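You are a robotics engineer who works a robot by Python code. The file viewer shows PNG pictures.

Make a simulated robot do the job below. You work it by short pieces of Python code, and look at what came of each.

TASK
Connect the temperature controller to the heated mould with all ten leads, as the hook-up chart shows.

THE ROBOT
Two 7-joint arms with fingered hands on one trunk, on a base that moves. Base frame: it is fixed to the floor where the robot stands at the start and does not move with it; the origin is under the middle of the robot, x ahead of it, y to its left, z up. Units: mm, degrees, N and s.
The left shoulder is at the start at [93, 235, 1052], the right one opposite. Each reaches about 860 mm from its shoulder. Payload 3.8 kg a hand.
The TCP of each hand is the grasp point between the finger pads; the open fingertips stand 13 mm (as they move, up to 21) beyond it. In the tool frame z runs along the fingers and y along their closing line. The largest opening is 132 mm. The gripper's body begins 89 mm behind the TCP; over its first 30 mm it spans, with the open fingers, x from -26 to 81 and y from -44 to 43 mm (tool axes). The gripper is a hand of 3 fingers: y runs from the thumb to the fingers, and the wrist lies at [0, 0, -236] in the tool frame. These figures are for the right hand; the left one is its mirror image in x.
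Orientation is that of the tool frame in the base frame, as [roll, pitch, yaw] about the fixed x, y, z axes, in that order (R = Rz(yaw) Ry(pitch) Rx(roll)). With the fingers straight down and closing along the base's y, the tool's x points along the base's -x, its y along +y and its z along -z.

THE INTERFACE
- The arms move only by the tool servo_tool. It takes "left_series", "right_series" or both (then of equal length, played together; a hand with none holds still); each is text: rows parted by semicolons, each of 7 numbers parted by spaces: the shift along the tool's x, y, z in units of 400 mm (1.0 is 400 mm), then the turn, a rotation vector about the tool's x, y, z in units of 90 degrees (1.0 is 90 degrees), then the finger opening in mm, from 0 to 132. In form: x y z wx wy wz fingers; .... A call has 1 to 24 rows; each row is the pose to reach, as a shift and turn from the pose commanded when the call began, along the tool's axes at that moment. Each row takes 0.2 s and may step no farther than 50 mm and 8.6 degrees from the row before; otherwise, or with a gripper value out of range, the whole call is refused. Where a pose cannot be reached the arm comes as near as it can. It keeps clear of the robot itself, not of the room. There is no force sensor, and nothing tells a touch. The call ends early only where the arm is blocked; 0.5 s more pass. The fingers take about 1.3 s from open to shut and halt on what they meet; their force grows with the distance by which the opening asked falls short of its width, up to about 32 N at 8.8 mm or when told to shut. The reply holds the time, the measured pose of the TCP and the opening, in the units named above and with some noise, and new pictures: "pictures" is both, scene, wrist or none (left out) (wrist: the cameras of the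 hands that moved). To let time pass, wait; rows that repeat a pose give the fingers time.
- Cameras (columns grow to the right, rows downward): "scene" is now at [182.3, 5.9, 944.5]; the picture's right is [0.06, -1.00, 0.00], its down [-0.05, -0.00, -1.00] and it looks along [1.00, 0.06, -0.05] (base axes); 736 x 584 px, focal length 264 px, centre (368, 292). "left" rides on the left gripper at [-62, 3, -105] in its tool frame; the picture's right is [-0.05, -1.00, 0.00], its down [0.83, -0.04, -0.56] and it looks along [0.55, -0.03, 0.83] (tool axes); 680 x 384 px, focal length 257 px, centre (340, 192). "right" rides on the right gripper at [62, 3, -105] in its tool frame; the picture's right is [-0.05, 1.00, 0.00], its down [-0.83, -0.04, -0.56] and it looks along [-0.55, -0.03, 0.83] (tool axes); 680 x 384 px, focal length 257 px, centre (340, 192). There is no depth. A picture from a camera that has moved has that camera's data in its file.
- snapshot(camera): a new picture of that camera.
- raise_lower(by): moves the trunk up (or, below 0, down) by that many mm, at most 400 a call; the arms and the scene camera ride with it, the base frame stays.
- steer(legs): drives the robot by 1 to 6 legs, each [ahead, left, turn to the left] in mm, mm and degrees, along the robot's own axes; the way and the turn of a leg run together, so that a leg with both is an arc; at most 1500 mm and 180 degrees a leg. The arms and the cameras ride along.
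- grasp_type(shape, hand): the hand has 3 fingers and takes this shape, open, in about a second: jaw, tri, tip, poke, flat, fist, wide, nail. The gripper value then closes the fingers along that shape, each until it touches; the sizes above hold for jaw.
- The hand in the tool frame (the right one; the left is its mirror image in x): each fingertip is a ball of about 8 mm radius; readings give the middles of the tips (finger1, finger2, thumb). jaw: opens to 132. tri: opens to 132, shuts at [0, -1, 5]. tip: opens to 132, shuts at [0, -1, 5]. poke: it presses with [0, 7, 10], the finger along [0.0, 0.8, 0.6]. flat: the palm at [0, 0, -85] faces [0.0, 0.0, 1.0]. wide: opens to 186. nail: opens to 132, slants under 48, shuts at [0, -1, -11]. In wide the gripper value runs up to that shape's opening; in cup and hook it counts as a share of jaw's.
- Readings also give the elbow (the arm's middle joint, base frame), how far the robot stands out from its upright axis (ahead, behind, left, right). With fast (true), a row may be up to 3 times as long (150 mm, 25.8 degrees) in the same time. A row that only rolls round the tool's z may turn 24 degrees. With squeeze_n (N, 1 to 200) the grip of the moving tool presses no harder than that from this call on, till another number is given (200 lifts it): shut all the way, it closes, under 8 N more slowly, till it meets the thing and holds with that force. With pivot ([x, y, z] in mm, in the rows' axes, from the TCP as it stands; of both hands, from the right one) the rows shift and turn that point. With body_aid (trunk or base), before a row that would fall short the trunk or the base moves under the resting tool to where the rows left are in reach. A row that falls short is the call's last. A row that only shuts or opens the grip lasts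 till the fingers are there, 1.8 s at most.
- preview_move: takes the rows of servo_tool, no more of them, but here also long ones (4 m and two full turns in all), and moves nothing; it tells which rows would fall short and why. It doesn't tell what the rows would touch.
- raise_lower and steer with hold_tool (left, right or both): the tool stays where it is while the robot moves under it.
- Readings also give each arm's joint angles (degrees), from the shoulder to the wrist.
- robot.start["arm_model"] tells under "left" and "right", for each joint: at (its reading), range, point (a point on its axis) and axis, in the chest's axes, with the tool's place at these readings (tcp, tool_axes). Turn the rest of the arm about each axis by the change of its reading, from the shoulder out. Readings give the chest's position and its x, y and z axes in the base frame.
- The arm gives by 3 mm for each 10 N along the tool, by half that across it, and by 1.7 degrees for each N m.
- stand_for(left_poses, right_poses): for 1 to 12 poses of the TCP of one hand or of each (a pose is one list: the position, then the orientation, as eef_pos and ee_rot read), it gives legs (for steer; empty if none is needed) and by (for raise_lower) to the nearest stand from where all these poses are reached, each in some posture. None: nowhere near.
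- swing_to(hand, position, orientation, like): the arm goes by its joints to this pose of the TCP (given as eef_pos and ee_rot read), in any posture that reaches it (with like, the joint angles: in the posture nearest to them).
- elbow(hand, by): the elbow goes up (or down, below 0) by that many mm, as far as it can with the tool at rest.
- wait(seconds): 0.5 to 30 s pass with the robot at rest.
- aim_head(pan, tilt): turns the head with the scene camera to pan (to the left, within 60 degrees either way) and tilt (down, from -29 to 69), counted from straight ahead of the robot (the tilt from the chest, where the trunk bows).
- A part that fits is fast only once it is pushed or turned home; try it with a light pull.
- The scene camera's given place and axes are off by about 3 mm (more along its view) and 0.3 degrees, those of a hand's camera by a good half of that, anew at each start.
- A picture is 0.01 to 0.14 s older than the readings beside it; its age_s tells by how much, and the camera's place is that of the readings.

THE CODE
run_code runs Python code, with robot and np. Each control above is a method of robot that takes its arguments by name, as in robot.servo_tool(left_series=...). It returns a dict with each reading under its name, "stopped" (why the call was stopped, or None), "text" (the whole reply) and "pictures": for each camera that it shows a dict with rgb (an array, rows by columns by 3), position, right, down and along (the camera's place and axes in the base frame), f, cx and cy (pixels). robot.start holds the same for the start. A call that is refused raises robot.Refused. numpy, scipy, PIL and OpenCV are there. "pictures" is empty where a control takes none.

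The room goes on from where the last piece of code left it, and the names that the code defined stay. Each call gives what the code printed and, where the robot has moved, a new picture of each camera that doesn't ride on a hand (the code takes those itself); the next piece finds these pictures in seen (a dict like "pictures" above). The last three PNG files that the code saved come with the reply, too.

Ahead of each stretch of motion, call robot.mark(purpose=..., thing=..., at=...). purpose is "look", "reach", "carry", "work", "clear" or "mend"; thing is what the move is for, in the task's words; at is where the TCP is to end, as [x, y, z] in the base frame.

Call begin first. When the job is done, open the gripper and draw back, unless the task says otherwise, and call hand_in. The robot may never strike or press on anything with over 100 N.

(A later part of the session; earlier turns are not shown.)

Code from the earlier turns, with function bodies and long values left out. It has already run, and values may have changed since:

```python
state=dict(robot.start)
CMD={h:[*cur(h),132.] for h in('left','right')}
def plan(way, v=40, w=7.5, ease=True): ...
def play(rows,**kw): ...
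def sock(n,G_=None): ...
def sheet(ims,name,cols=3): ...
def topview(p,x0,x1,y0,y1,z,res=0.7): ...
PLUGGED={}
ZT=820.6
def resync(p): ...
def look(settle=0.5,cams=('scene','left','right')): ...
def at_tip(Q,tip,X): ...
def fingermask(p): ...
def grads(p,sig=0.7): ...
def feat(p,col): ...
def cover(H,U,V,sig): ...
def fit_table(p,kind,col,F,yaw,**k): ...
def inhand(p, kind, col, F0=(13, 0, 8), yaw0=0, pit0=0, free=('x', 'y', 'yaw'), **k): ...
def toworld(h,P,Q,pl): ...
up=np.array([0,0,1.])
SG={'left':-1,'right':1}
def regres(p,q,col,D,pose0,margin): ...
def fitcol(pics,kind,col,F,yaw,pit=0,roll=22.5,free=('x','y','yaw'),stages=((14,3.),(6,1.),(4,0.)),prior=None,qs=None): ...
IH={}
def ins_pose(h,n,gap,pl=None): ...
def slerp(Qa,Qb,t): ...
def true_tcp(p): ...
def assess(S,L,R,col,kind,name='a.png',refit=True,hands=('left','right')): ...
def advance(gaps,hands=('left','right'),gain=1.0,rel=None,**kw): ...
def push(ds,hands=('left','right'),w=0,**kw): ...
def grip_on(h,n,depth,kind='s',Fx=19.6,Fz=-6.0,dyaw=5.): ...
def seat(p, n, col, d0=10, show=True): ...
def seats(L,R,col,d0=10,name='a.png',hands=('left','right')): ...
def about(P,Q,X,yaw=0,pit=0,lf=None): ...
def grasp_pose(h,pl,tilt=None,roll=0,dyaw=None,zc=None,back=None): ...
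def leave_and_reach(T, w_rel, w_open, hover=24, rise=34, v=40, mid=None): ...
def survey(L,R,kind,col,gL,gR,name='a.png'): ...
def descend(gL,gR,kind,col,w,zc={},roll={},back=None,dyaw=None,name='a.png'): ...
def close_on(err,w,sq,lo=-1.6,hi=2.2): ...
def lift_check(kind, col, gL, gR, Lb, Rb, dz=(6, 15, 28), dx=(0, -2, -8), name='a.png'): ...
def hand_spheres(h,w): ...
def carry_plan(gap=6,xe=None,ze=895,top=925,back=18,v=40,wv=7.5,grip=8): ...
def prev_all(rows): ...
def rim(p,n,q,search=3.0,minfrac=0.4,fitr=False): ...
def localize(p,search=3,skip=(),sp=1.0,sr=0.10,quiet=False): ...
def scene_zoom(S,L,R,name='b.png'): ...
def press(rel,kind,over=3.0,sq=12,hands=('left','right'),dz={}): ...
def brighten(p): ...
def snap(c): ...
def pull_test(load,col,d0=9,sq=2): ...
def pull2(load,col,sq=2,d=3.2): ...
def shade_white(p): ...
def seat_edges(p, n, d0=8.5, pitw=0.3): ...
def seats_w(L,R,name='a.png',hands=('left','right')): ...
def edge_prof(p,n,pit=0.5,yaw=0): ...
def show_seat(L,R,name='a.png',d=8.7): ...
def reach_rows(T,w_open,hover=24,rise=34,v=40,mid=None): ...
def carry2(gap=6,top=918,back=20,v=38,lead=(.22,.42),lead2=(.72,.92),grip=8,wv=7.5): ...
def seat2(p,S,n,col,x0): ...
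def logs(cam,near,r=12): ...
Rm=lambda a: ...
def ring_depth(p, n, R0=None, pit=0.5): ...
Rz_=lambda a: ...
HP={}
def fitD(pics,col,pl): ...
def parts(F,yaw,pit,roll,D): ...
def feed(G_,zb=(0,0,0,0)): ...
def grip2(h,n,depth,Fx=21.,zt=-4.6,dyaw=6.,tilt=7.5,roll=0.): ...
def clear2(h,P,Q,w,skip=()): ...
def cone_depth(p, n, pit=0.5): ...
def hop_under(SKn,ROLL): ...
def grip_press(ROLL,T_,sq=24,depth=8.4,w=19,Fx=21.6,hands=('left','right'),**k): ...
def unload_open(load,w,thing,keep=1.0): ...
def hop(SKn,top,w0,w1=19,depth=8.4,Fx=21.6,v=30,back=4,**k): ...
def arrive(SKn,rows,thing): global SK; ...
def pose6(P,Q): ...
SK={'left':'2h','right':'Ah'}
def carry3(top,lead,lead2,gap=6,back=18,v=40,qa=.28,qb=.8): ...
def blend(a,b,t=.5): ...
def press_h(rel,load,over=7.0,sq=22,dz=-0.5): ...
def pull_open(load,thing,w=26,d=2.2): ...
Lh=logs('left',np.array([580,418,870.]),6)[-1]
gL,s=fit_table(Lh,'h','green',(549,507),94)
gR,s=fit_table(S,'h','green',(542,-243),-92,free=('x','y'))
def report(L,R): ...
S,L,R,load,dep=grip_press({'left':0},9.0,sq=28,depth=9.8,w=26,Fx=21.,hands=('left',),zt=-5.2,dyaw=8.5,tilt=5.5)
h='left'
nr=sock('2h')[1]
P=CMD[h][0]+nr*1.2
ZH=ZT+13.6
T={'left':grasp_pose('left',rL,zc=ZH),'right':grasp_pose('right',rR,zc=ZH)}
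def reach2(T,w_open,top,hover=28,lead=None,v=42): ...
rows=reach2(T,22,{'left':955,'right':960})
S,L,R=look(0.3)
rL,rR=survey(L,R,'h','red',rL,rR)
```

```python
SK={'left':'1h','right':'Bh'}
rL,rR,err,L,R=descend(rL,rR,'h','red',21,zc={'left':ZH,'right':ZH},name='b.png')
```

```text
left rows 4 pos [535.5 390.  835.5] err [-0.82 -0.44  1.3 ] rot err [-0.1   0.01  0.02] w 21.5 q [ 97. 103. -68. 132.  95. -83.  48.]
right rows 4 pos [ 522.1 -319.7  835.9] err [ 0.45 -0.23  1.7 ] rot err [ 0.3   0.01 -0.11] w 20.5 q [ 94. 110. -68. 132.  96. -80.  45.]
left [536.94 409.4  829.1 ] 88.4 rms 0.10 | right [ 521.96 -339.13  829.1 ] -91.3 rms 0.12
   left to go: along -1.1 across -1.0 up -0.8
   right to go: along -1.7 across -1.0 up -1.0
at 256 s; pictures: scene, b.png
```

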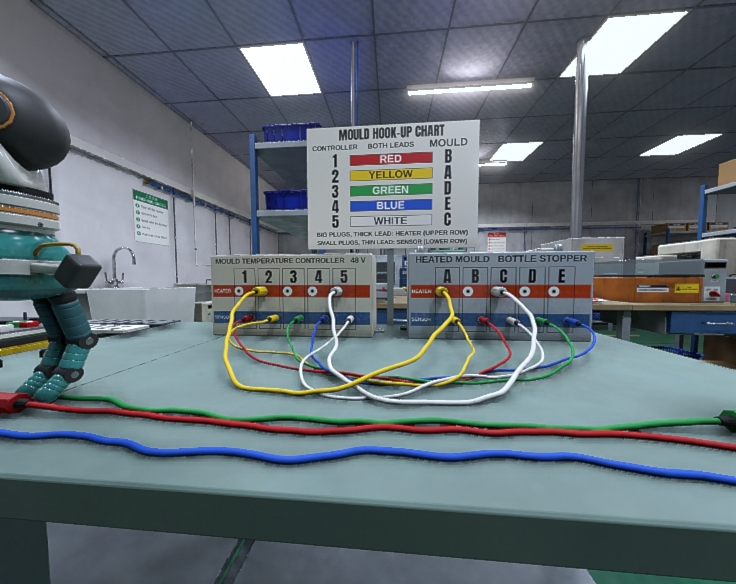

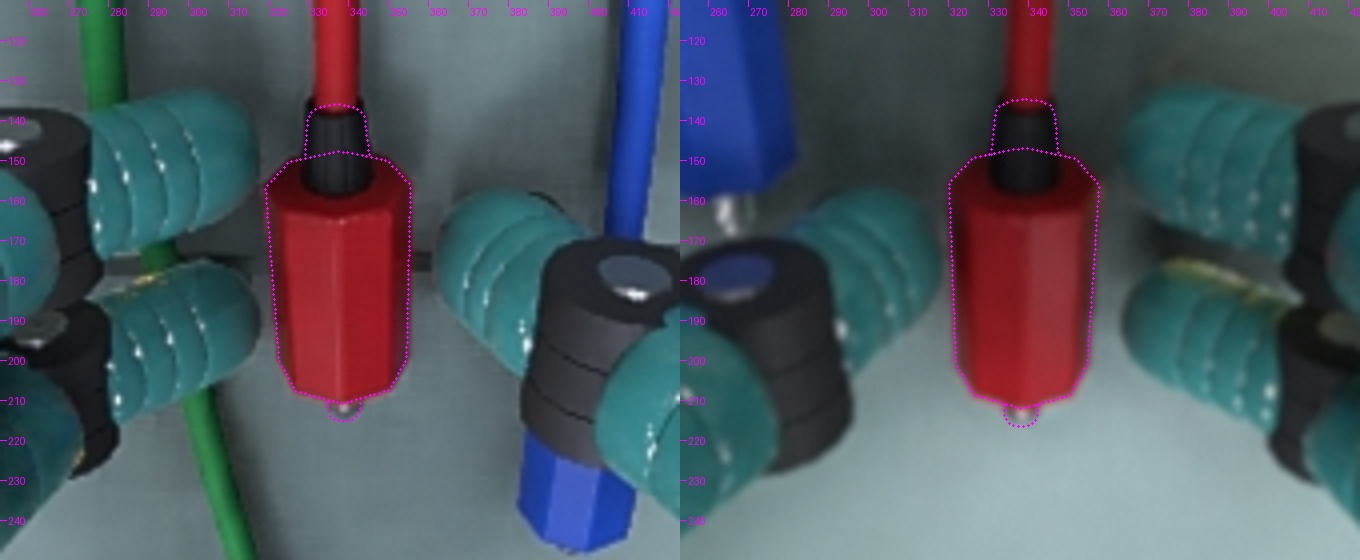

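```python
close_on({h:(e[0],e[1],0,e[3],e[4]) for h,e in err.items()},21,16,lo=-1.0,hi=2.2);S,L,R=look(0.1)
rL2,rR2=survey(L,R,'h','red',rL,rR,'b.png');print(state['left_fingertips'],state['right_fingertips'])
if min(state['left_width'],state['right_width'])>8 and max(state['left_width'],state['right_width'])<15:
    robot.mark(purpose='carry',thing='red heater lead to heater sockets 1 and B',at=[float(x) for x in sock('Bh')[0]-[22,0,-6]])
    S,L,R=lift_check('h','red',rL2,rR2,L,R,dz=(9,20,34),dx=(0,1,5))
```

```text
left rows 2 pos [535.4 389.6 836.7] err [0.03 0.67 1.71] rot err [ 0.09 -0.04  0.08] w 12.5 q [ 97. 103. -68. 132.  95. -83.  48.]
right rows 2 pos [ 524.1 -317.5  834.7] err [ 0.71  1.16 -0.47] rot err [ 0.02 -0.09 -0.  ] w 12.5 q [ 94. 110. -68. 132.  96. -80.  45.]
left [534.54 410.59 829.1 ] 93.1 rms 0.08 | right [ 522.78 -338.72  829.1 ] -94.9 rms 0.10
[[-12.8, 14.8, 5.2], [12.3, 14.1, 4.7], [-0.1, -15.0, 4.1]] [[12.1, 14.3, 4.8], [-11.4, 14.8, 4.2], [-0.4, -15.7, 4.8]]
left on bench, in hand [20.74  1.95 -7.86] 8.6 -4.7
right on bench, in hand [20.86 -1.52 -8.88] -7.5 -4.5
left rows 3 pos [541.3 387.4 868.2] err [ 1.85 -1.78 -1.  ] rot err [0.1  0.21 0.06] w 11.4 q [100. 103. -64. 130. 100. -88.  47.]
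right rows 3 pos [ 528.3 -320.   866.2] err [-0.   -2.82 -4.1 ] rot err [-0.15  0.45  0.16] w 11.6 q [ 97. 110. -65. 130. 101. -85.  43.]
[[-12.0, 13.7, 4.2], [12.3, 14.1, 4.7], [0.3, -14.1, 3.8]] [[12.1, 14.1, 5.0], [-11.4, 14.8, 4.2], [0.4, -13.3, 3.6]]
left lifted [20.89  1.67 -7.86] 8.9 -4.7 rms 0.09
right lifted [21.16 -0.93 -8.88] -7.5 -4.5 rms 0.14
at 259 s; pictures: scene, b.png, a.png
```

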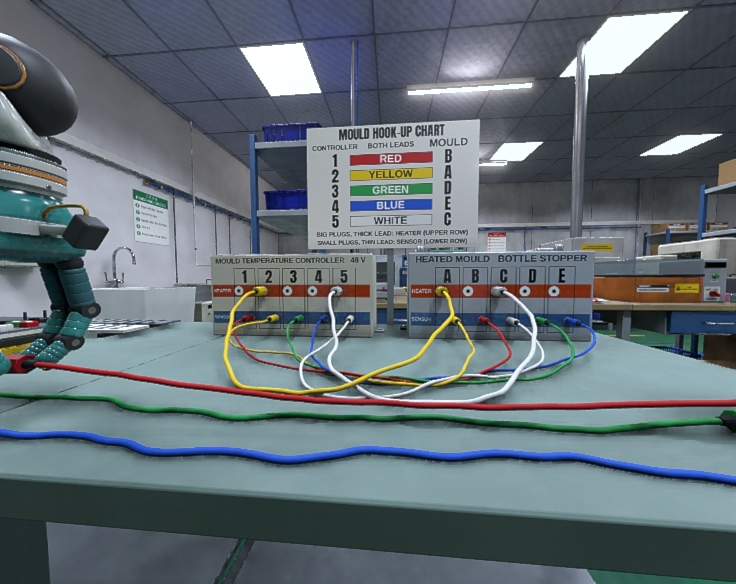

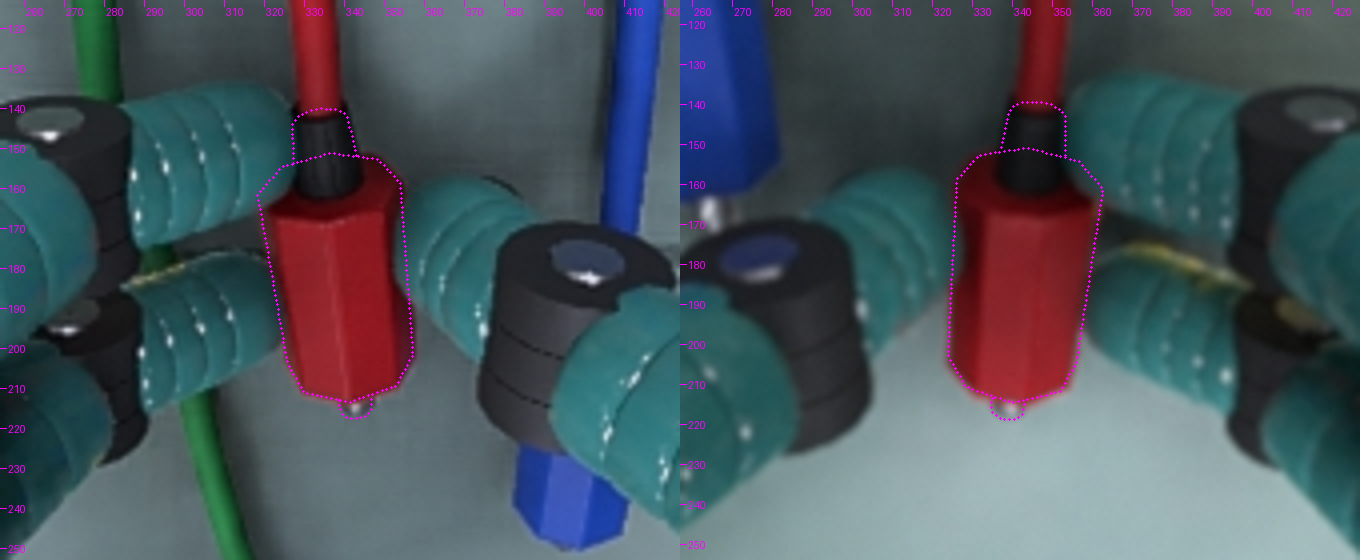

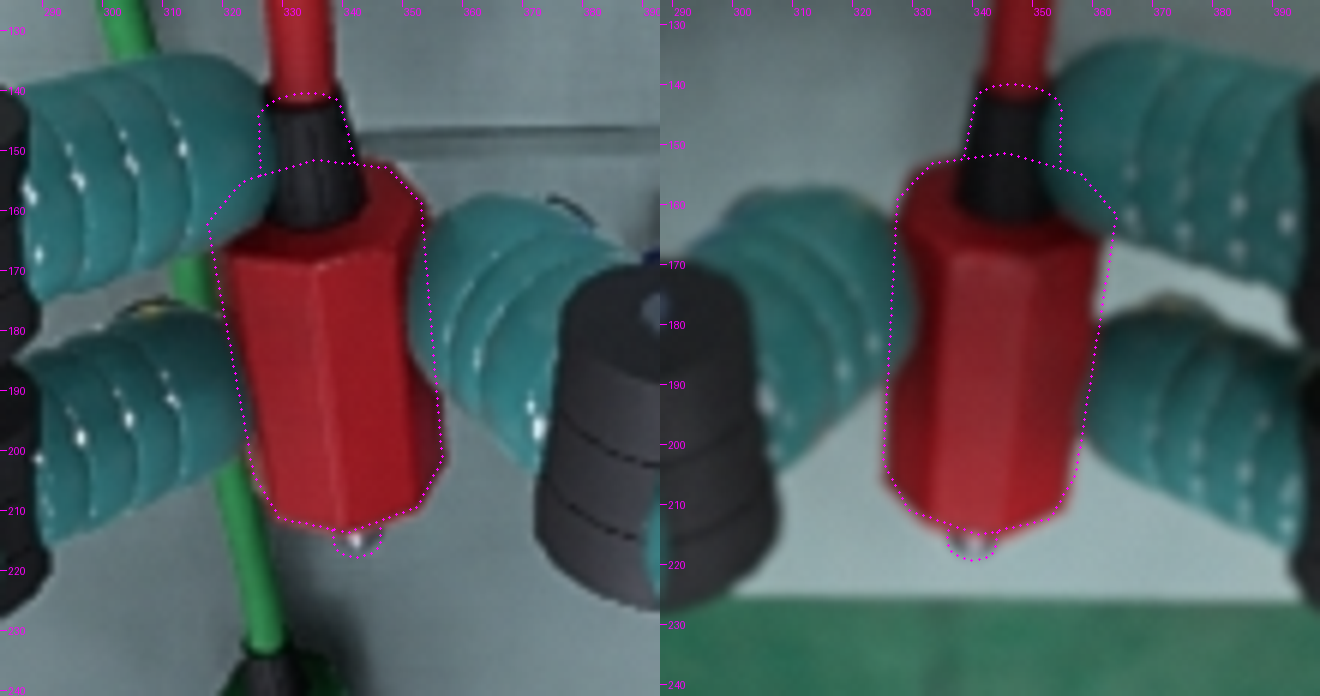

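```python
rows=carry3({'left':948,'right':958},{'left':(.42,.25),'right':(.42,.32)},{'left':(.85,.9),'right':(.85,.96)},qb=.88)
if prev_all(rows):
    play(rows);S,L,R=look(0.3);IH0=dict(IH);rel=assess(S,L,R,'red','h');scene_zoom(S,L,R)
```

```text
left [[560, 387, 885], [581, 386, 903], [604, 384, 922], [626, 383, 938], [647, 381, 947], [664, 379, 949], [680, 376, 950], [695, 374, 952], [709, 371, 953], [722, 368, 953], [736, 365, 954], [751, 363, 954], [768, 361, 952], [788, 360, 939], [800, 359, 930], [808, 359, 925], [814, 359, 922], [816, 359, 921]]
right [[548, -310, 886], [569, -298, 907], [592, -284, 929], [615, -270, 947], [636, -254, 957], [654, -235, 959], [670, -214, 961], [684, -191, 962], [698, -169, 964], [712, -148, 964], [726, -131, 965], [741, -119, 965], [758, -112, 962], [778, -107, 942], [791, -106, 931], [799, -106, 926], [804, -106, 923], [806, -106, 922]]
{'lpanel': 19.3, 'rpanel': 19.2} span [696, 683, 669, 652, 634, 614, 590, 565, 539, 516, 496, 482, 473, 467, 465, 465, 465, 465]
every row is in reach
left rows 18 pos [814.8 357.7 921.1] err [-1.16 -1.32  0.01] rot err [ 0.01 -0.31 -0.33] w 11.3 q [115.  62. -65.  59.  88. -98. -77.]
right rows 18 pos [ 805.4 -105.3  919.6] err [-0.94  1.   -2.59] rot err [ 0.06  0.25 -0.43] w 11.5 q [119.  47. -66.  61.  87. -99. -56.]
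left 1h 4h 5s d [ 1.69 -0.99 -0.57  0.04 -0.03  0.03] rms 0.17
   left in hand [21.6   2.16 -7.86] yaw 10.0 pit -4.7 moved [0.71 0.5  0.  ] rms 0.17 | tip (in,left,up) [-6.52 -0.62 -0.28] axis 0.8 0.4
right Bh Dh Eh d [-0.08  0.11  0.24 -0.    0.01  0.04] rms 0.03
   right in hand [21.97 -0.55 -8.88] yaw -6.0 pit -4.5 moved [0.81 0.38 0.  ] rms 0.16 | tip (in,left,up) [-4.79  2.23 -1.73] axis 1.1 -0.2
at 263 s; pictures: scene, a.png, b.png
```

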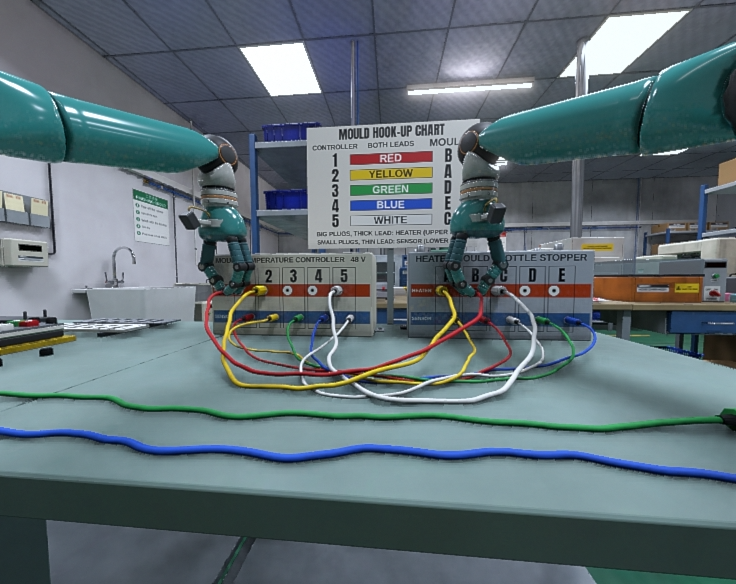

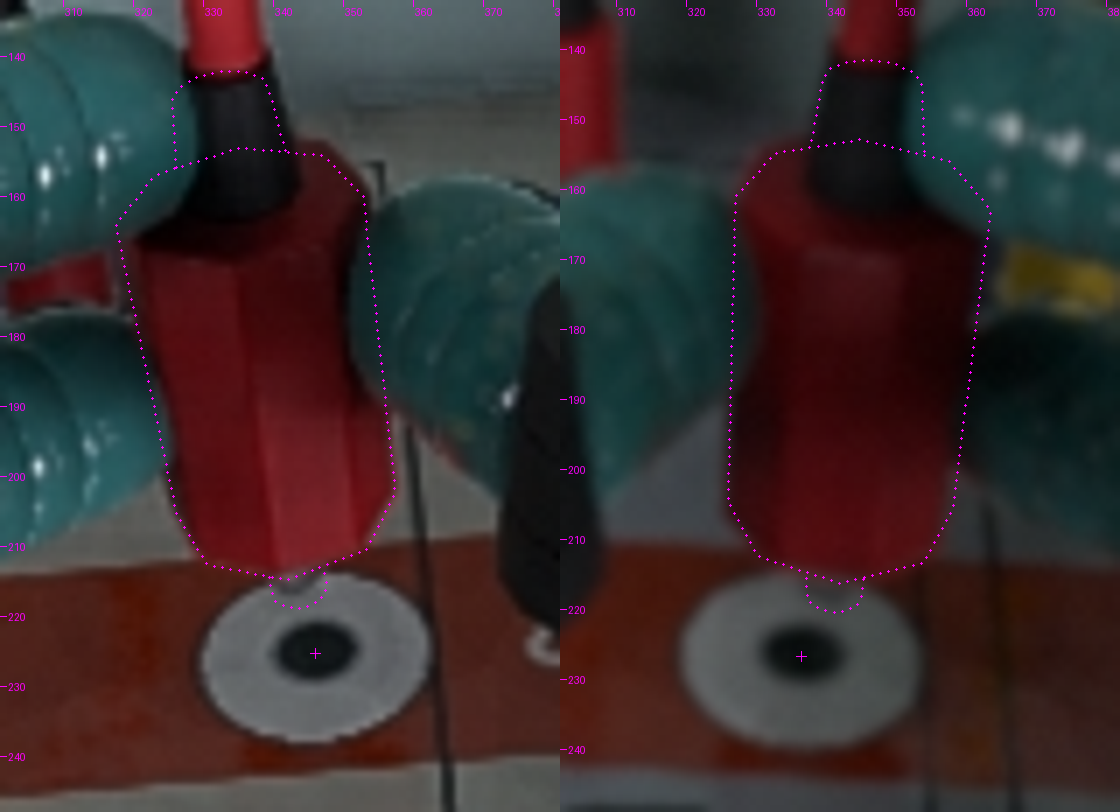

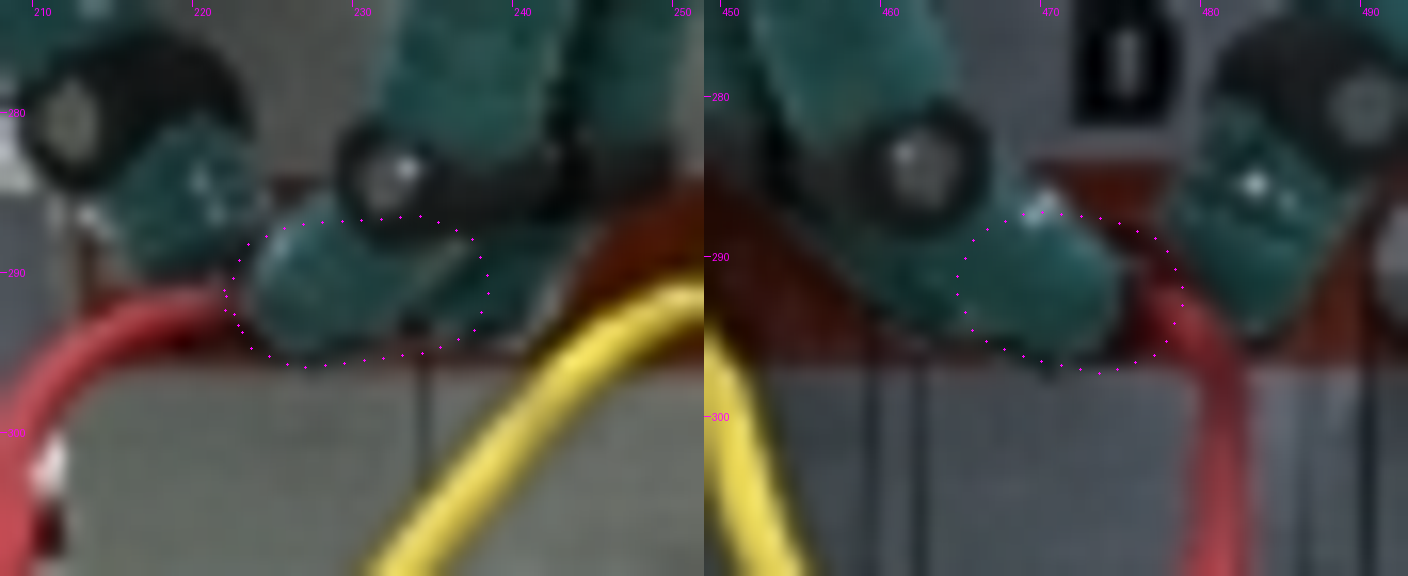

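```python
IH.update(IH0);rel=assess(S,L,R,'red','h',refit=False)
robot.mark(purpose='work',thing='red heater plugs into heater sockets 1 and B',at=[float(x) for x in ins_pose('right','Bh',-10)[0]])
aim=feed({h:[-rel[h][0]*.55,0.8,-3,-6.5] for h in SG})
S,L,R=look(0.1);rel=assess(S,L,R,'red','h',refit=False);load={h:(aim[h]-CMD[h][0])@sock(SK[h])[1] for h in aim};print(load);report(L,R)
```

```text
left 1h 4h 5s d [ 1.69 -0.99 -0.57  0.04 -0.03  0.03] rms 0.17
   left in hand [20.89  1.67 -7.86] yaw 8.9 pit -4.7 moved 0 rms 0.00 | tip (in,left,up) [-7.3  -1.2  -0.35] axis -0.3 0.4
right Bh Dh Eh d [-0.08  0.11  0.24 -0.    0.01  0.04] rms 0.03
   right in hand [21.16 -0.93 -8.88] yaw -7.5 pit -4.5 moved 0 rms 0.00 | tip (in,left,up) [-5.54  1.5  -1.78] axis -0.3 -0.2
left rows 4 pos [826.5 357.4 920.8] err [-1.96 -1.36 -0.29] rot err [0.23 0.36 0.08] w 11.3 q [116.  58. -65.  51.  87. -98. -81.]
right rows 4 pos [ 816.1 -106.2  923.4] err [-2.74  0.36  1.21] rot err [ 0.09 -0.05  0.17] w 11.1 q [120.  46. -66.  57.  86. -99. -59.]
left 1h 4h d [ 2.1   0.3  -0.54 -0.01  0.02  0.01] rms 0.07
   left in hand [20.89  1.67 -7.86] yaw 8.9 pit -4.7 moved 0 rms 0.00 | tip (in,left,up) [4.37 0.21 0.43] axis 0.2 -0.4
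right Bh Dh Eh d [-0.04  0.53 -0.43 -0.01  0.    0.02] rms 0.06
   right in hand [21.16 -0.93 -8.88] yaw -7.5 pit -4.5 moved 0 rms 0.00 | tip (in,left,up) [4.03 0.35 1.35] axis 0.2 0.1
{'left': np.float64(2.089731388250929), 'right': np.float64(2.470096937684194)}
1h tcp in/left/up [-27.1   1.7   6.7] tilt 4.3 cone [5.6 5. ]
Bh tcp in/left/up [-27.7  -1.6   8.5] tilt 4.5 cone [5.5 5.2]
at 264 s; pictures: scene, a.png
```

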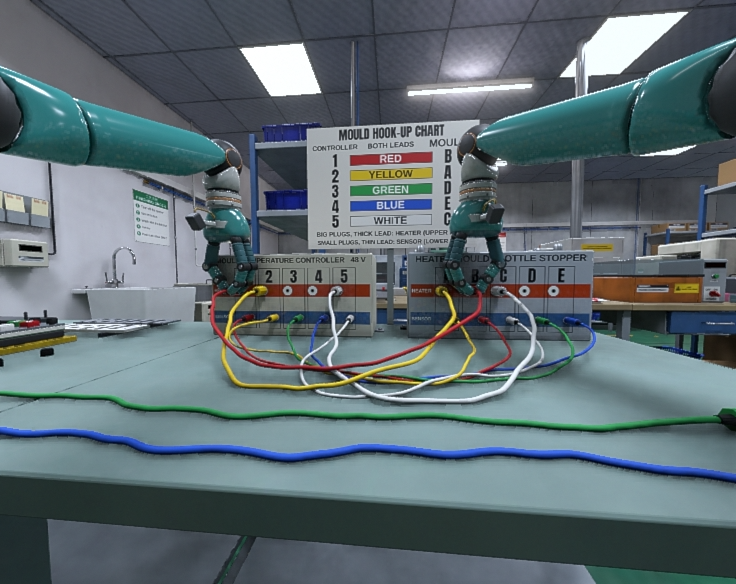

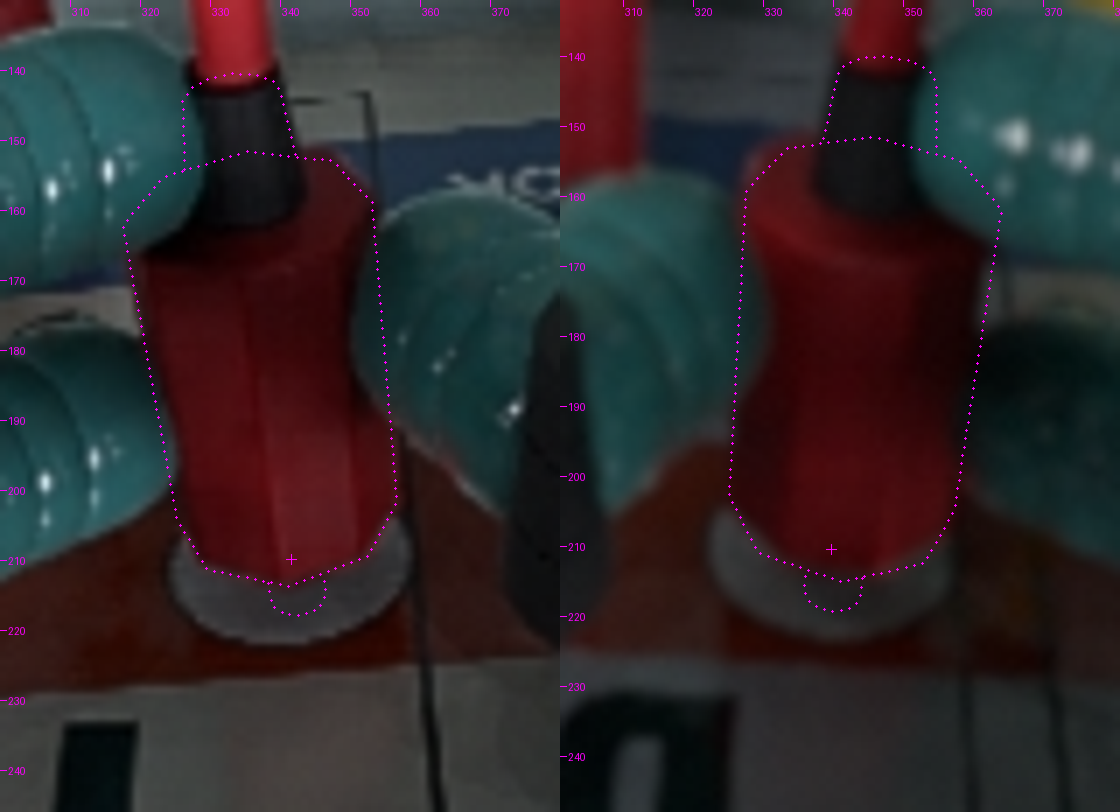

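```python
S,L,R,load,dep=press_h(rel,load,over=7.2,sq=24,dz=0);report(L,R)
```

```text
left rows 5 pos [832.9 358.7 923. ] err [-5.11  0.11  1.42] rot err [0.03 0.39 0.11] w 11.4 q [117.  55. -66.  45.  86. -98. -83.]
right rows 5 pos [ 823.  -107.   922.9] err [-4.96 -0.36 -0.11] rot err [-0.05  0.43  0.15] w 11.4 q [120.  44. -66.  52.  86. -99. -62.]
left 3h 4h d [ 0.64 -1.02  0.13  0.02  0.01  0.03] rms 0.09
   1h (array([11.3, 12.4,  9.1]), array([0.91, 0.57, 1.25], dtype=float32))
right Dh Eh d [ 0.14  0.4   0.73 -0.01  0.03 -0.01] rms 0.03
   Bh (array([11.8,  9.4,  9.2]), array([0.85, 0.51, 0.65], dtype=float32))
load {'left': np.float64(6.969850638198631), 'right': np.float64(7.151988615272637)} depth {'left': array([11.5, 10.8]), 'right': array([11. , 10.8])} {'left': {'panel': 2.1}, 'right': {'panel': 2.3}}
1h tcp in/left/up [-20.3   1.3   6.4] tilt 4.0 cone [11.5 10.8]
Bh tcp in/left/up [-20.8  -1.9   7.8] tilt 4.1 cone [11.  10.8]
at 265 s; pictures: scene, a.png
```

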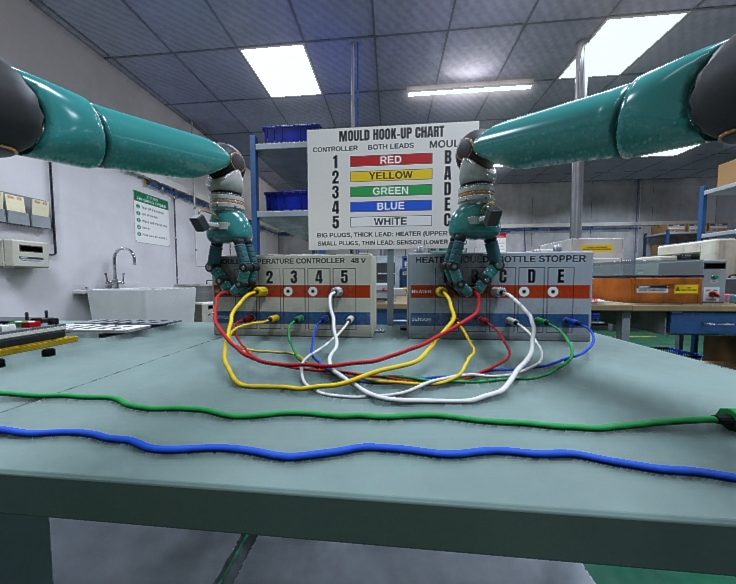

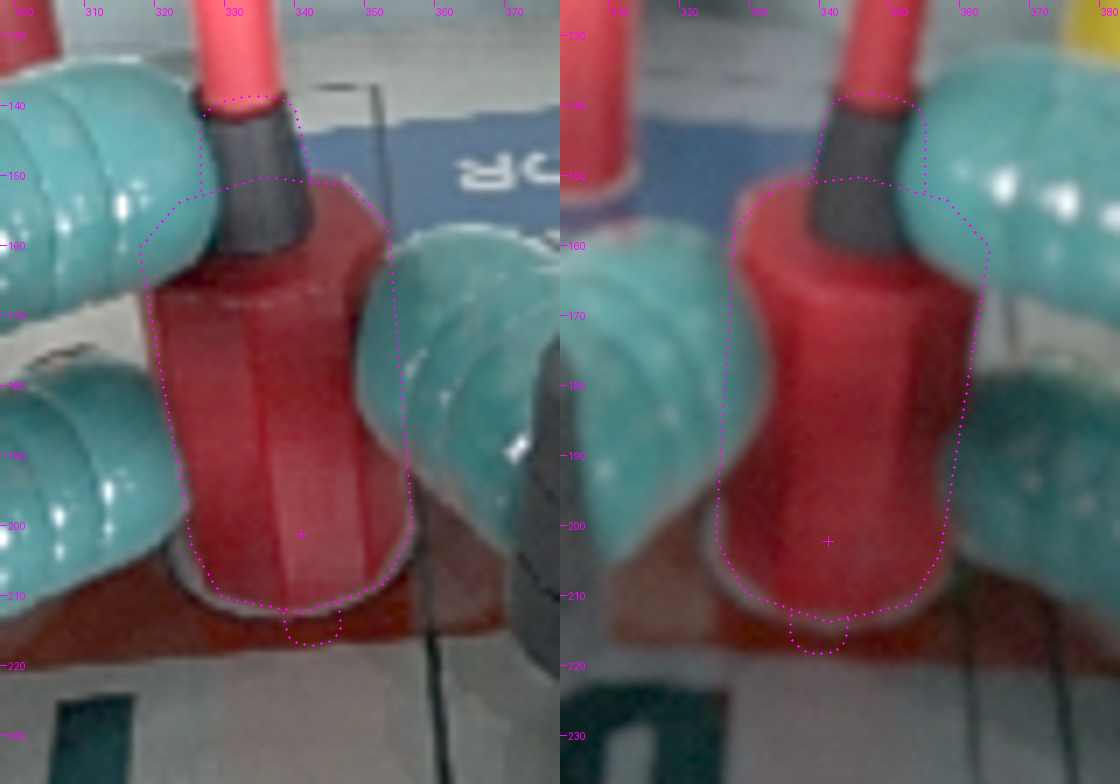

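```python
def pull3(load,thing,w=26):
    robot.mark(purpose='work',thing=thing+' lead: light pull on both plugs',at=[float(x) for x in CMD['right'][0]-[2,0,0]])
    for h in load: CMD[h][0]=CMD[h][0]+sock(SK[h])[1]*load[h]
    push([{h:-(load[h]-3.6) for h in load},{h:-(load[h]-2.5) for h in load}],squeeze_n=1.5)
    push([-2.4,-4.2])
    S,L,R=look(0.1)
    for p in(L,R): localize(p,skip=(SK[p['cam']],),quiet=True);CMD[p['cam']][:2]=true_tcp(p)
    dep={p['cam']:cone_depth(p,SK[p['cam']]) for p in(L,R)};print('under pull');report(L,R)
    if min(x.mean() for x in dep.values())>9.9:
        robot.mark(purpose='clear',thing=thing+' plugs: let go',at=[float(x) for x in CMD['right'][0]])
        push([0],w=w,squeeze_n=200);S,L,R=look(0.1);print('let go')
    show_seat(L,R,d=10.5);report(L,R);return S,L,R
S,L,R=pull3(load,'red heater')
PLUGGED.update({'1h':'red','Bh':'red'})
```

```text
left rows 2 pos [832.8 358.8 923.4] err [-2.82  0.42  2.04] rot err [-0.07 -0.17 -0.  ] w 10.4 q [118.  56. -68.  47.  88. -97. -82.]
right rows 2 pos [ 822.8 -107.   923.3] err [-2.98 -0.19  0.56] rot err [ 0.03 -0.42  0.02] w 11.0 q [121.  45. -68.  53.  88. -98. -61.]
left rows 2 pos [831.5 358.6 923.2] err [0.08 0.14 1.84] rot err [-0.12 -0.46  0.1 ] w 11.5 q [117.  57. -67.  49.  88. -97. -82.]
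right rows 2 pos [ 820.9 -105.8  921.4] err [-0.68  0.92 -1.34] rot err [ 0.06 -0.72  0.02] w 10.9 q [120.  45. -68.  55.  88. -98. -60.]
under pull
1h tcp in/left/up [-21.1   0.7   6.9] tilt 4.6 cone [11.1 10.3]
Bh tcp in/left/up [-21.5  -2.1   7.6] tilt 4.8 cone [10.2  9.9]
left rows 1 pos [831.7 358.7 923.1] err [-0.64  0.88  1.2 ] rot err [-0.08  0.1   0.08] w 24.8 q [117.  57. -67.  49.  88. -97. -81.]
right rows 1 pos [ 823.9 -107.4  921.1] err [ 1.38 -0.53 -1.53] rot err [-0.06  0.12  0.02] w 25.3 q [120.  45. -68.  55.  88. -98. -60.]
let go
left 4h d [ 0.53 -0.44  0.61  0.01  0.03  0.01] rms 0.02
   1h (array([11.5,  8.8,  8.4]), array([0.97, 0.46, 1.24], dtype=float32))
right Dh Eh d [ 0.53  0.71  1.12 -0.02  0.04 -0.01] rms 0.03
   Bh (array([12. ,  8.6,  8.3]), array([0.88, 0.46, 0.63], dtype=float32))
1h tcp in/left/up [-20.9   0.5   6.7] tilt 4.6 cone [10.9 10.2]
Bh tcp in/left/up [-21.7  -2.2   7.4] tilt 4.6 cone [10.1 10. ]
at 268 s; pictures: scene, a.png
```

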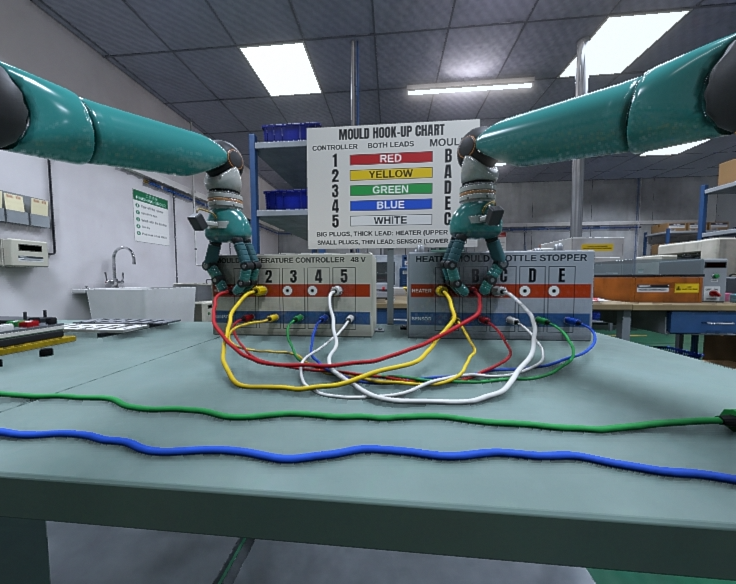

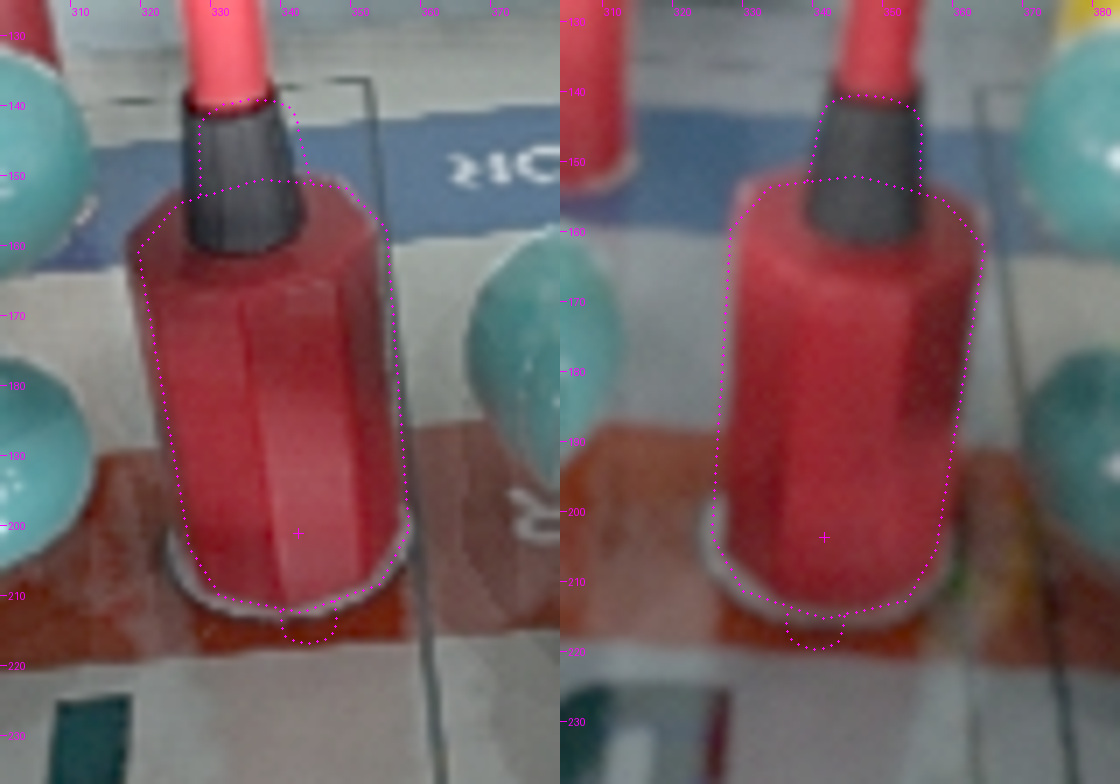

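```python
import inspect
S,L,R=look(0.0)
print(SK, CMD['left'][0], CMD['right'][0], gL, gR, PLUGGED)
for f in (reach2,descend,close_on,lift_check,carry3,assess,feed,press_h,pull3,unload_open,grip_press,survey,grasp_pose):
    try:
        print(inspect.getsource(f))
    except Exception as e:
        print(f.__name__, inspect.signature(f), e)
```

```text
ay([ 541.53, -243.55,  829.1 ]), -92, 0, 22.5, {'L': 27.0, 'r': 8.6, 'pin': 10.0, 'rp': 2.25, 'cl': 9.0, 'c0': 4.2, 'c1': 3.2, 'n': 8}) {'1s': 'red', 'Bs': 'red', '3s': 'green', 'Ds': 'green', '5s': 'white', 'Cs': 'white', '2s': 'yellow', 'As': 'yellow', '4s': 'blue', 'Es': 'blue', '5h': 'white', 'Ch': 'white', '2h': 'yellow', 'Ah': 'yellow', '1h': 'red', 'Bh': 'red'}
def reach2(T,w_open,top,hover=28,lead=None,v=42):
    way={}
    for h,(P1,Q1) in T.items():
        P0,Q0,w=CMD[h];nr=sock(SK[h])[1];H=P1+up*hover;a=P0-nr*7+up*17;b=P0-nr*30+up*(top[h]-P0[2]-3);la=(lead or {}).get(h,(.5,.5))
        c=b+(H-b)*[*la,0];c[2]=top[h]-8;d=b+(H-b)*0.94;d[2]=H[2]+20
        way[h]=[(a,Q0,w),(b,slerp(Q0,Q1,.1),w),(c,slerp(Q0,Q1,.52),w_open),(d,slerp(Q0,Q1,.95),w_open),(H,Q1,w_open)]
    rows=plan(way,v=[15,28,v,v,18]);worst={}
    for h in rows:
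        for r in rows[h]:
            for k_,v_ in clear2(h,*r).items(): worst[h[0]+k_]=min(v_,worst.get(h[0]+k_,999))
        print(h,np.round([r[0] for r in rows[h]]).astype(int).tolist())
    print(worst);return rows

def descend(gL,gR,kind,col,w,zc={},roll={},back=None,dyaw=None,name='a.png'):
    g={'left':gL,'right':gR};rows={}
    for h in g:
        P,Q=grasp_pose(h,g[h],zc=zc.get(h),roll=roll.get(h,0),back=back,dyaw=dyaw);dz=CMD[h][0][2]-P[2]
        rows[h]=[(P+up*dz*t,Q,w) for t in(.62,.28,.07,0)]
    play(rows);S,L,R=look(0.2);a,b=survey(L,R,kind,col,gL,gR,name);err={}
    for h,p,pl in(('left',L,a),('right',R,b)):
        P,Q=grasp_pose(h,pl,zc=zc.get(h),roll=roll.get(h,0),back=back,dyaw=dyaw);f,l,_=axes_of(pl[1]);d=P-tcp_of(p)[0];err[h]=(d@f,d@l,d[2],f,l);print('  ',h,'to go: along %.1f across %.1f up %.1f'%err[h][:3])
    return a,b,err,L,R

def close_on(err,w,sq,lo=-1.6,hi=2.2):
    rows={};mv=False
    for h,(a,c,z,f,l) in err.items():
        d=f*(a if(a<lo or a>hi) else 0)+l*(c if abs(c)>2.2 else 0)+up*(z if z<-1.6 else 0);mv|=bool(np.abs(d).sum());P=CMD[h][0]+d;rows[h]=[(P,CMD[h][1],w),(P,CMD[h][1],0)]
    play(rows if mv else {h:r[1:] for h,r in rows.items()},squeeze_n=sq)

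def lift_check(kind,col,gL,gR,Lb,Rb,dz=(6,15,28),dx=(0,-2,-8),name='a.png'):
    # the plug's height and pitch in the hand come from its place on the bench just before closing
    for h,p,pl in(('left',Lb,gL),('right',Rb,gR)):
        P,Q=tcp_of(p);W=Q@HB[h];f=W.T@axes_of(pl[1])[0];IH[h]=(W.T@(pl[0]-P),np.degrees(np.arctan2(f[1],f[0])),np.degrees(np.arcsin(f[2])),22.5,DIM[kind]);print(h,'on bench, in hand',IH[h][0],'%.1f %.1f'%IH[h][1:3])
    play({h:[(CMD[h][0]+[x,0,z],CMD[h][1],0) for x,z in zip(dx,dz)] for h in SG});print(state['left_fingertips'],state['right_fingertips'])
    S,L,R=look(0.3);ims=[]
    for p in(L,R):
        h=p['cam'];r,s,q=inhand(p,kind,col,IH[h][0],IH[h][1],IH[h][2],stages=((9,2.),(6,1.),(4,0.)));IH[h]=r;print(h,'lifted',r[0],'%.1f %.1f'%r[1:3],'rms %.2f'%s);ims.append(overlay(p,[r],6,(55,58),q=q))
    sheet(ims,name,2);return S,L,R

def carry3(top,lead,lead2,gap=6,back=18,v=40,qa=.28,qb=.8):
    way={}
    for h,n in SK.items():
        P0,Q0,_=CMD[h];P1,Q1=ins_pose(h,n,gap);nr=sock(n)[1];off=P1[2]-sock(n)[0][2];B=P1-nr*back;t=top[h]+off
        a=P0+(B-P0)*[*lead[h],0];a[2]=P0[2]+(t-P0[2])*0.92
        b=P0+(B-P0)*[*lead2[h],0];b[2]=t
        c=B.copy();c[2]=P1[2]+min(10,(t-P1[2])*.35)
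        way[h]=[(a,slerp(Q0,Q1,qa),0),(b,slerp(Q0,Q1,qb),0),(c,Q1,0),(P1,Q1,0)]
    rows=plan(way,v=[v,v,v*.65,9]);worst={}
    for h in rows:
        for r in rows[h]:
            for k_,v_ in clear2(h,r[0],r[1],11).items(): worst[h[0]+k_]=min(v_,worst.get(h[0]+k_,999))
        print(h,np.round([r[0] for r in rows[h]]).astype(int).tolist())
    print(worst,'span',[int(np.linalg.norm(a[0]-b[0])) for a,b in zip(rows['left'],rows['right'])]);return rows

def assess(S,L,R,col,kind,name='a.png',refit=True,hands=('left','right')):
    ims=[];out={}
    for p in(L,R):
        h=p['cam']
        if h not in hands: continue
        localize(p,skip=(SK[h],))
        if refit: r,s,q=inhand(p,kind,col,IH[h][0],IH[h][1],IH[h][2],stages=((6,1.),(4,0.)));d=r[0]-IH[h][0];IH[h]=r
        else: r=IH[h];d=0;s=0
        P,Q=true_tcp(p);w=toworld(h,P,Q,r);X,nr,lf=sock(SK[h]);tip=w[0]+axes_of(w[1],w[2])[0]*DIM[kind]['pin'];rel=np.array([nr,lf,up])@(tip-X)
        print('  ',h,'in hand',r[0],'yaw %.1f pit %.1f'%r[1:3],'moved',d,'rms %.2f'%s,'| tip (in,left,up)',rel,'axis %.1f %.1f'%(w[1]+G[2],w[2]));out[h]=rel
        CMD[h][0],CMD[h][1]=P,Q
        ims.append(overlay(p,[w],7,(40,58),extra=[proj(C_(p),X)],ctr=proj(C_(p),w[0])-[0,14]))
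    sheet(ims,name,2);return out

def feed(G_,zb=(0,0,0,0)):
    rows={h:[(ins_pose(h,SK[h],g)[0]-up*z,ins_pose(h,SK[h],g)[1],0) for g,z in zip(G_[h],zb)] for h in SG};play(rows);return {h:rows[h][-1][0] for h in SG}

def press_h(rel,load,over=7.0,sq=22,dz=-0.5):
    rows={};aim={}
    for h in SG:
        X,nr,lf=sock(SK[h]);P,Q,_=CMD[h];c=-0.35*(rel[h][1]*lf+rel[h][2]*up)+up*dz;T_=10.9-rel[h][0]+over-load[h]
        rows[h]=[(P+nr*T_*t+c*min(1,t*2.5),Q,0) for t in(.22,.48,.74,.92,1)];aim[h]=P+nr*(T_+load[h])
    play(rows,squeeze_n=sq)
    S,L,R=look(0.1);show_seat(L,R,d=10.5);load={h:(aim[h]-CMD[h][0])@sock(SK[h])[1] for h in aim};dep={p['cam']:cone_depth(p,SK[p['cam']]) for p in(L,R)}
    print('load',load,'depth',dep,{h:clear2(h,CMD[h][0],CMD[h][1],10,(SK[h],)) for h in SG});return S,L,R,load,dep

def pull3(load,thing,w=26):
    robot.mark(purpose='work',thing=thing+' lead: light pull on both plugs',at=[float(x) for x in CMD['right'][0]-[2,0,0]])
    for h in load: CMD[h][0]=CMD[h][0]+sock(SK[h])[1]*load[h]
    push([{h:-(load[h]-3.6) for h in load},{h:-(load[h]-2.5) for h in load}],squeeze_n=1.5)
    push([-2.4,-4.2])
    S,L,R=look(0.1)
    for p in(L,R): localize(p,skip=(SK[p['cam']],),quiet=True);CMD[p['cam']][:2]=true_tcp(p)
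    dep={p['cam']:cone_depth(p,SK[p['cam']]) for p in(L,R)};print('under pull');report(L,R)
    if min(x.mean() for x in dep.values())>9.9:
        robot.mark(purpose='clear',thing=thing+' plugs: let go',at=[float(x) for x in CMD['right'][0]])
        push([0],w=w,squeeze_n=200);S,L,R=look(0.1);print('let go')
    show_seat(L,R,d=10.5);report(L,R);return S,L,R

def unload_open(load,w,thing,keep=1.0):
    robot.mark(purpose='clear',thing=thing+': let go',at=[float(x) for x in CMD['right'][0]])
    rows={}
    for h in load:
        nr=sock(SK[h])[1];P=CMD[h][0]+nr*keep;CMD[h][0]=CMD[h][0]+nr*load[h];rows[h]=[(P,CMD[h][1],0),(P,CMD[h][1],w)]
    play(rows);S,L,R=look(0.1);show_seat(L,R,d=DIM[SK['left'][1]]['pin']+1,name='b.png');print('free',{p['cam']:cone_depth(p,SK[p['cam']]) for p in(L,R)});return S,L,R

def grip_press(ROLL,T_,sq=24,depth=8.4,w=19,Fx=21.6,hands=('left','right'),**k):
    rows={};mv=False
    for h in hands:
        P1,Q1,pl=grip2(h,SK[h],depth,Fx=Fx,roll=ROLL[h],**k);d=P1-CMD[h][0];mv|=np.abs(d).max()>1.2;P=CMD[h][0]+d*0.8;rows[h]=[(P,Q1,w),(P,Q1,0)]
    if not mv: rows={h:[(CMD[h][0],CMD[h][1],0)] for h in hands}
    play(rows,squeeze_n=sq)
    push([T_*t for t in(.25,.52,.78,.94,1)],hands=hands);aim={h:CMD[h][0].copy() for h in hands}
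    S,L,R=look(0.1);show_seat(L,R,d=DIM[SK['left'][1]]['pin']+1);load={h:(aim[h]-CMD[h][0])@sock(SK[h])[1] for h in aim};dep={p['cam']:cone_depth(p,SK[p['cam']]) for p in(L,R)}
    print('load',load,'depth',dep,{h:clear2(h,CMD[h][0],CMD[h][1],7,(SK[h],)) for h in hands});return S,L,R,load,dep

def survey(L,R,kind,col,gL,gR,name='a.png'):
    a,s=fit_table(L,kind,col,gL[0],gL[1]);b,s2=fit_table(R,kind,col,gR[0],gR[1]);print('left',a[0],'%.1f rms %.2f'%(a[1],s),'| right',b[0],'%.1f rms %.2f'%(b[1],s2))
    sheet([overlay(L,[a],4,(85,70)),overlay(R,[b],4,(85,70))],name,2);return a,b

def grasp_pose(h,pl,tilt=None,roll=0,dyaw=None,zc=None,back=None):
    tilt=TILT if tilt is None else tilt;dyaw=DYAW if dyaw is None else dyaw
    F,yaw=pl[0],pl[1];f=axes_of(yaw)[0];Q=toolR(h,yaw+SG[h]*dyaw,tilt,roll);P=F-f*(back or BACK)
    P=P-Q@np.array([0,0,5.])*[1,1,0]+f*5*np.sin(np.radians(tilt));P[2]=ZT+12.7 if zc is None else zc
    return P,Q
at 268 s; pictures: none, as the robot has not moved
```

```python
print(SK, CMD['left'][0], CMD['right'][0]); print(gL[:2], gR[:2]); print(HP['green'][:2] if 'green' in HP else None)
T={'left':grasp_pose('left',gL,zc=ZH),'right':grasp_pose('right',gR,zc=ZH)}
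rows=reach2(T,24,{'left':955,'right':960})
prev_all(rows)
from PIL import Image
Image.fromarray(S['rgb']).resize((1472,1168),Image.LANCZOS).save('a.png')
sheet([Image.fromarray(L['rgb']),Image.fromarray(R['rgb'])],'b.png',2) if False else None
Image.fromarray(np.vstack([L['rgb'],R['rgb']])).resize((1360,1536),Image.LANCZOS).save('b.png')
```

```text
{'left': '1h', 'right': 'Bh'} [832.46 357.03 922.49] [ 821.11 -107.72  922.79]
(array([549.84, 506.68, 829.1 ]), np.float64(96.10429783006045)) (array([ 541.53, -243.55,  829.1 ]), -92)
((array([548.62, 506.9 , 829.1 ]), np.float64(94.71442482526076), 0, 22.5, {'L': 27.0, 'r': 8.6, 'pin': 10.0, 'rp': 2.25, 'cl': 9.0, 'c0': 4.2, 'c1': 3.2, 'n': 8}), (array([ 542.04, -243.28,  829.1 ]), np.float64(-92.36815528541369), 0, 22.5, {'L': 27.0, 'r': 8.6, 'pin': 10.0, 'rp': 2.25, 'cl': 9.0, 'c0': 4.2, 'c1': 3.2, 'n': 8}))
left [[830, 357, 931], [826, 357, 939], [815, 357, 948], [800, 358, 952], [783, 361, 952], [764, 370, 951], [743, 382, 951], [720, 396, 950], [698, 410, 948], [677, 422, 947], [657, 432, 943], [637, 443, 934], [618, 453, 923], [600, 461, 911], [586, 469, 899], [573, 475, 888], [564, 480, 879], [557, 484, 870], [552, 486, 862]]
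right [[819, -108, 931], [814, -108, 940], [804, -107, 951], [789, -107, 957], [772, -110, 957], [753, -118, 956], [732, -128, 956], [710, -141, 955], [688, -154, 953], [667, -165, 952], [647, -174, 947], [627, -184, 938], [608, -193, 926], [590, -201, 913], [576, -208, 900], [564, -213, 889], [554, -217, 879], [547, -221, 870], [542, -223, 862]]
{'lpanel': 5.9, 'l1h': 7.3, 'rpanel': 7.5, 'rBh': 6.0}
every row is in reach
at 268 s; pictures: scene, a.png, b.png
```

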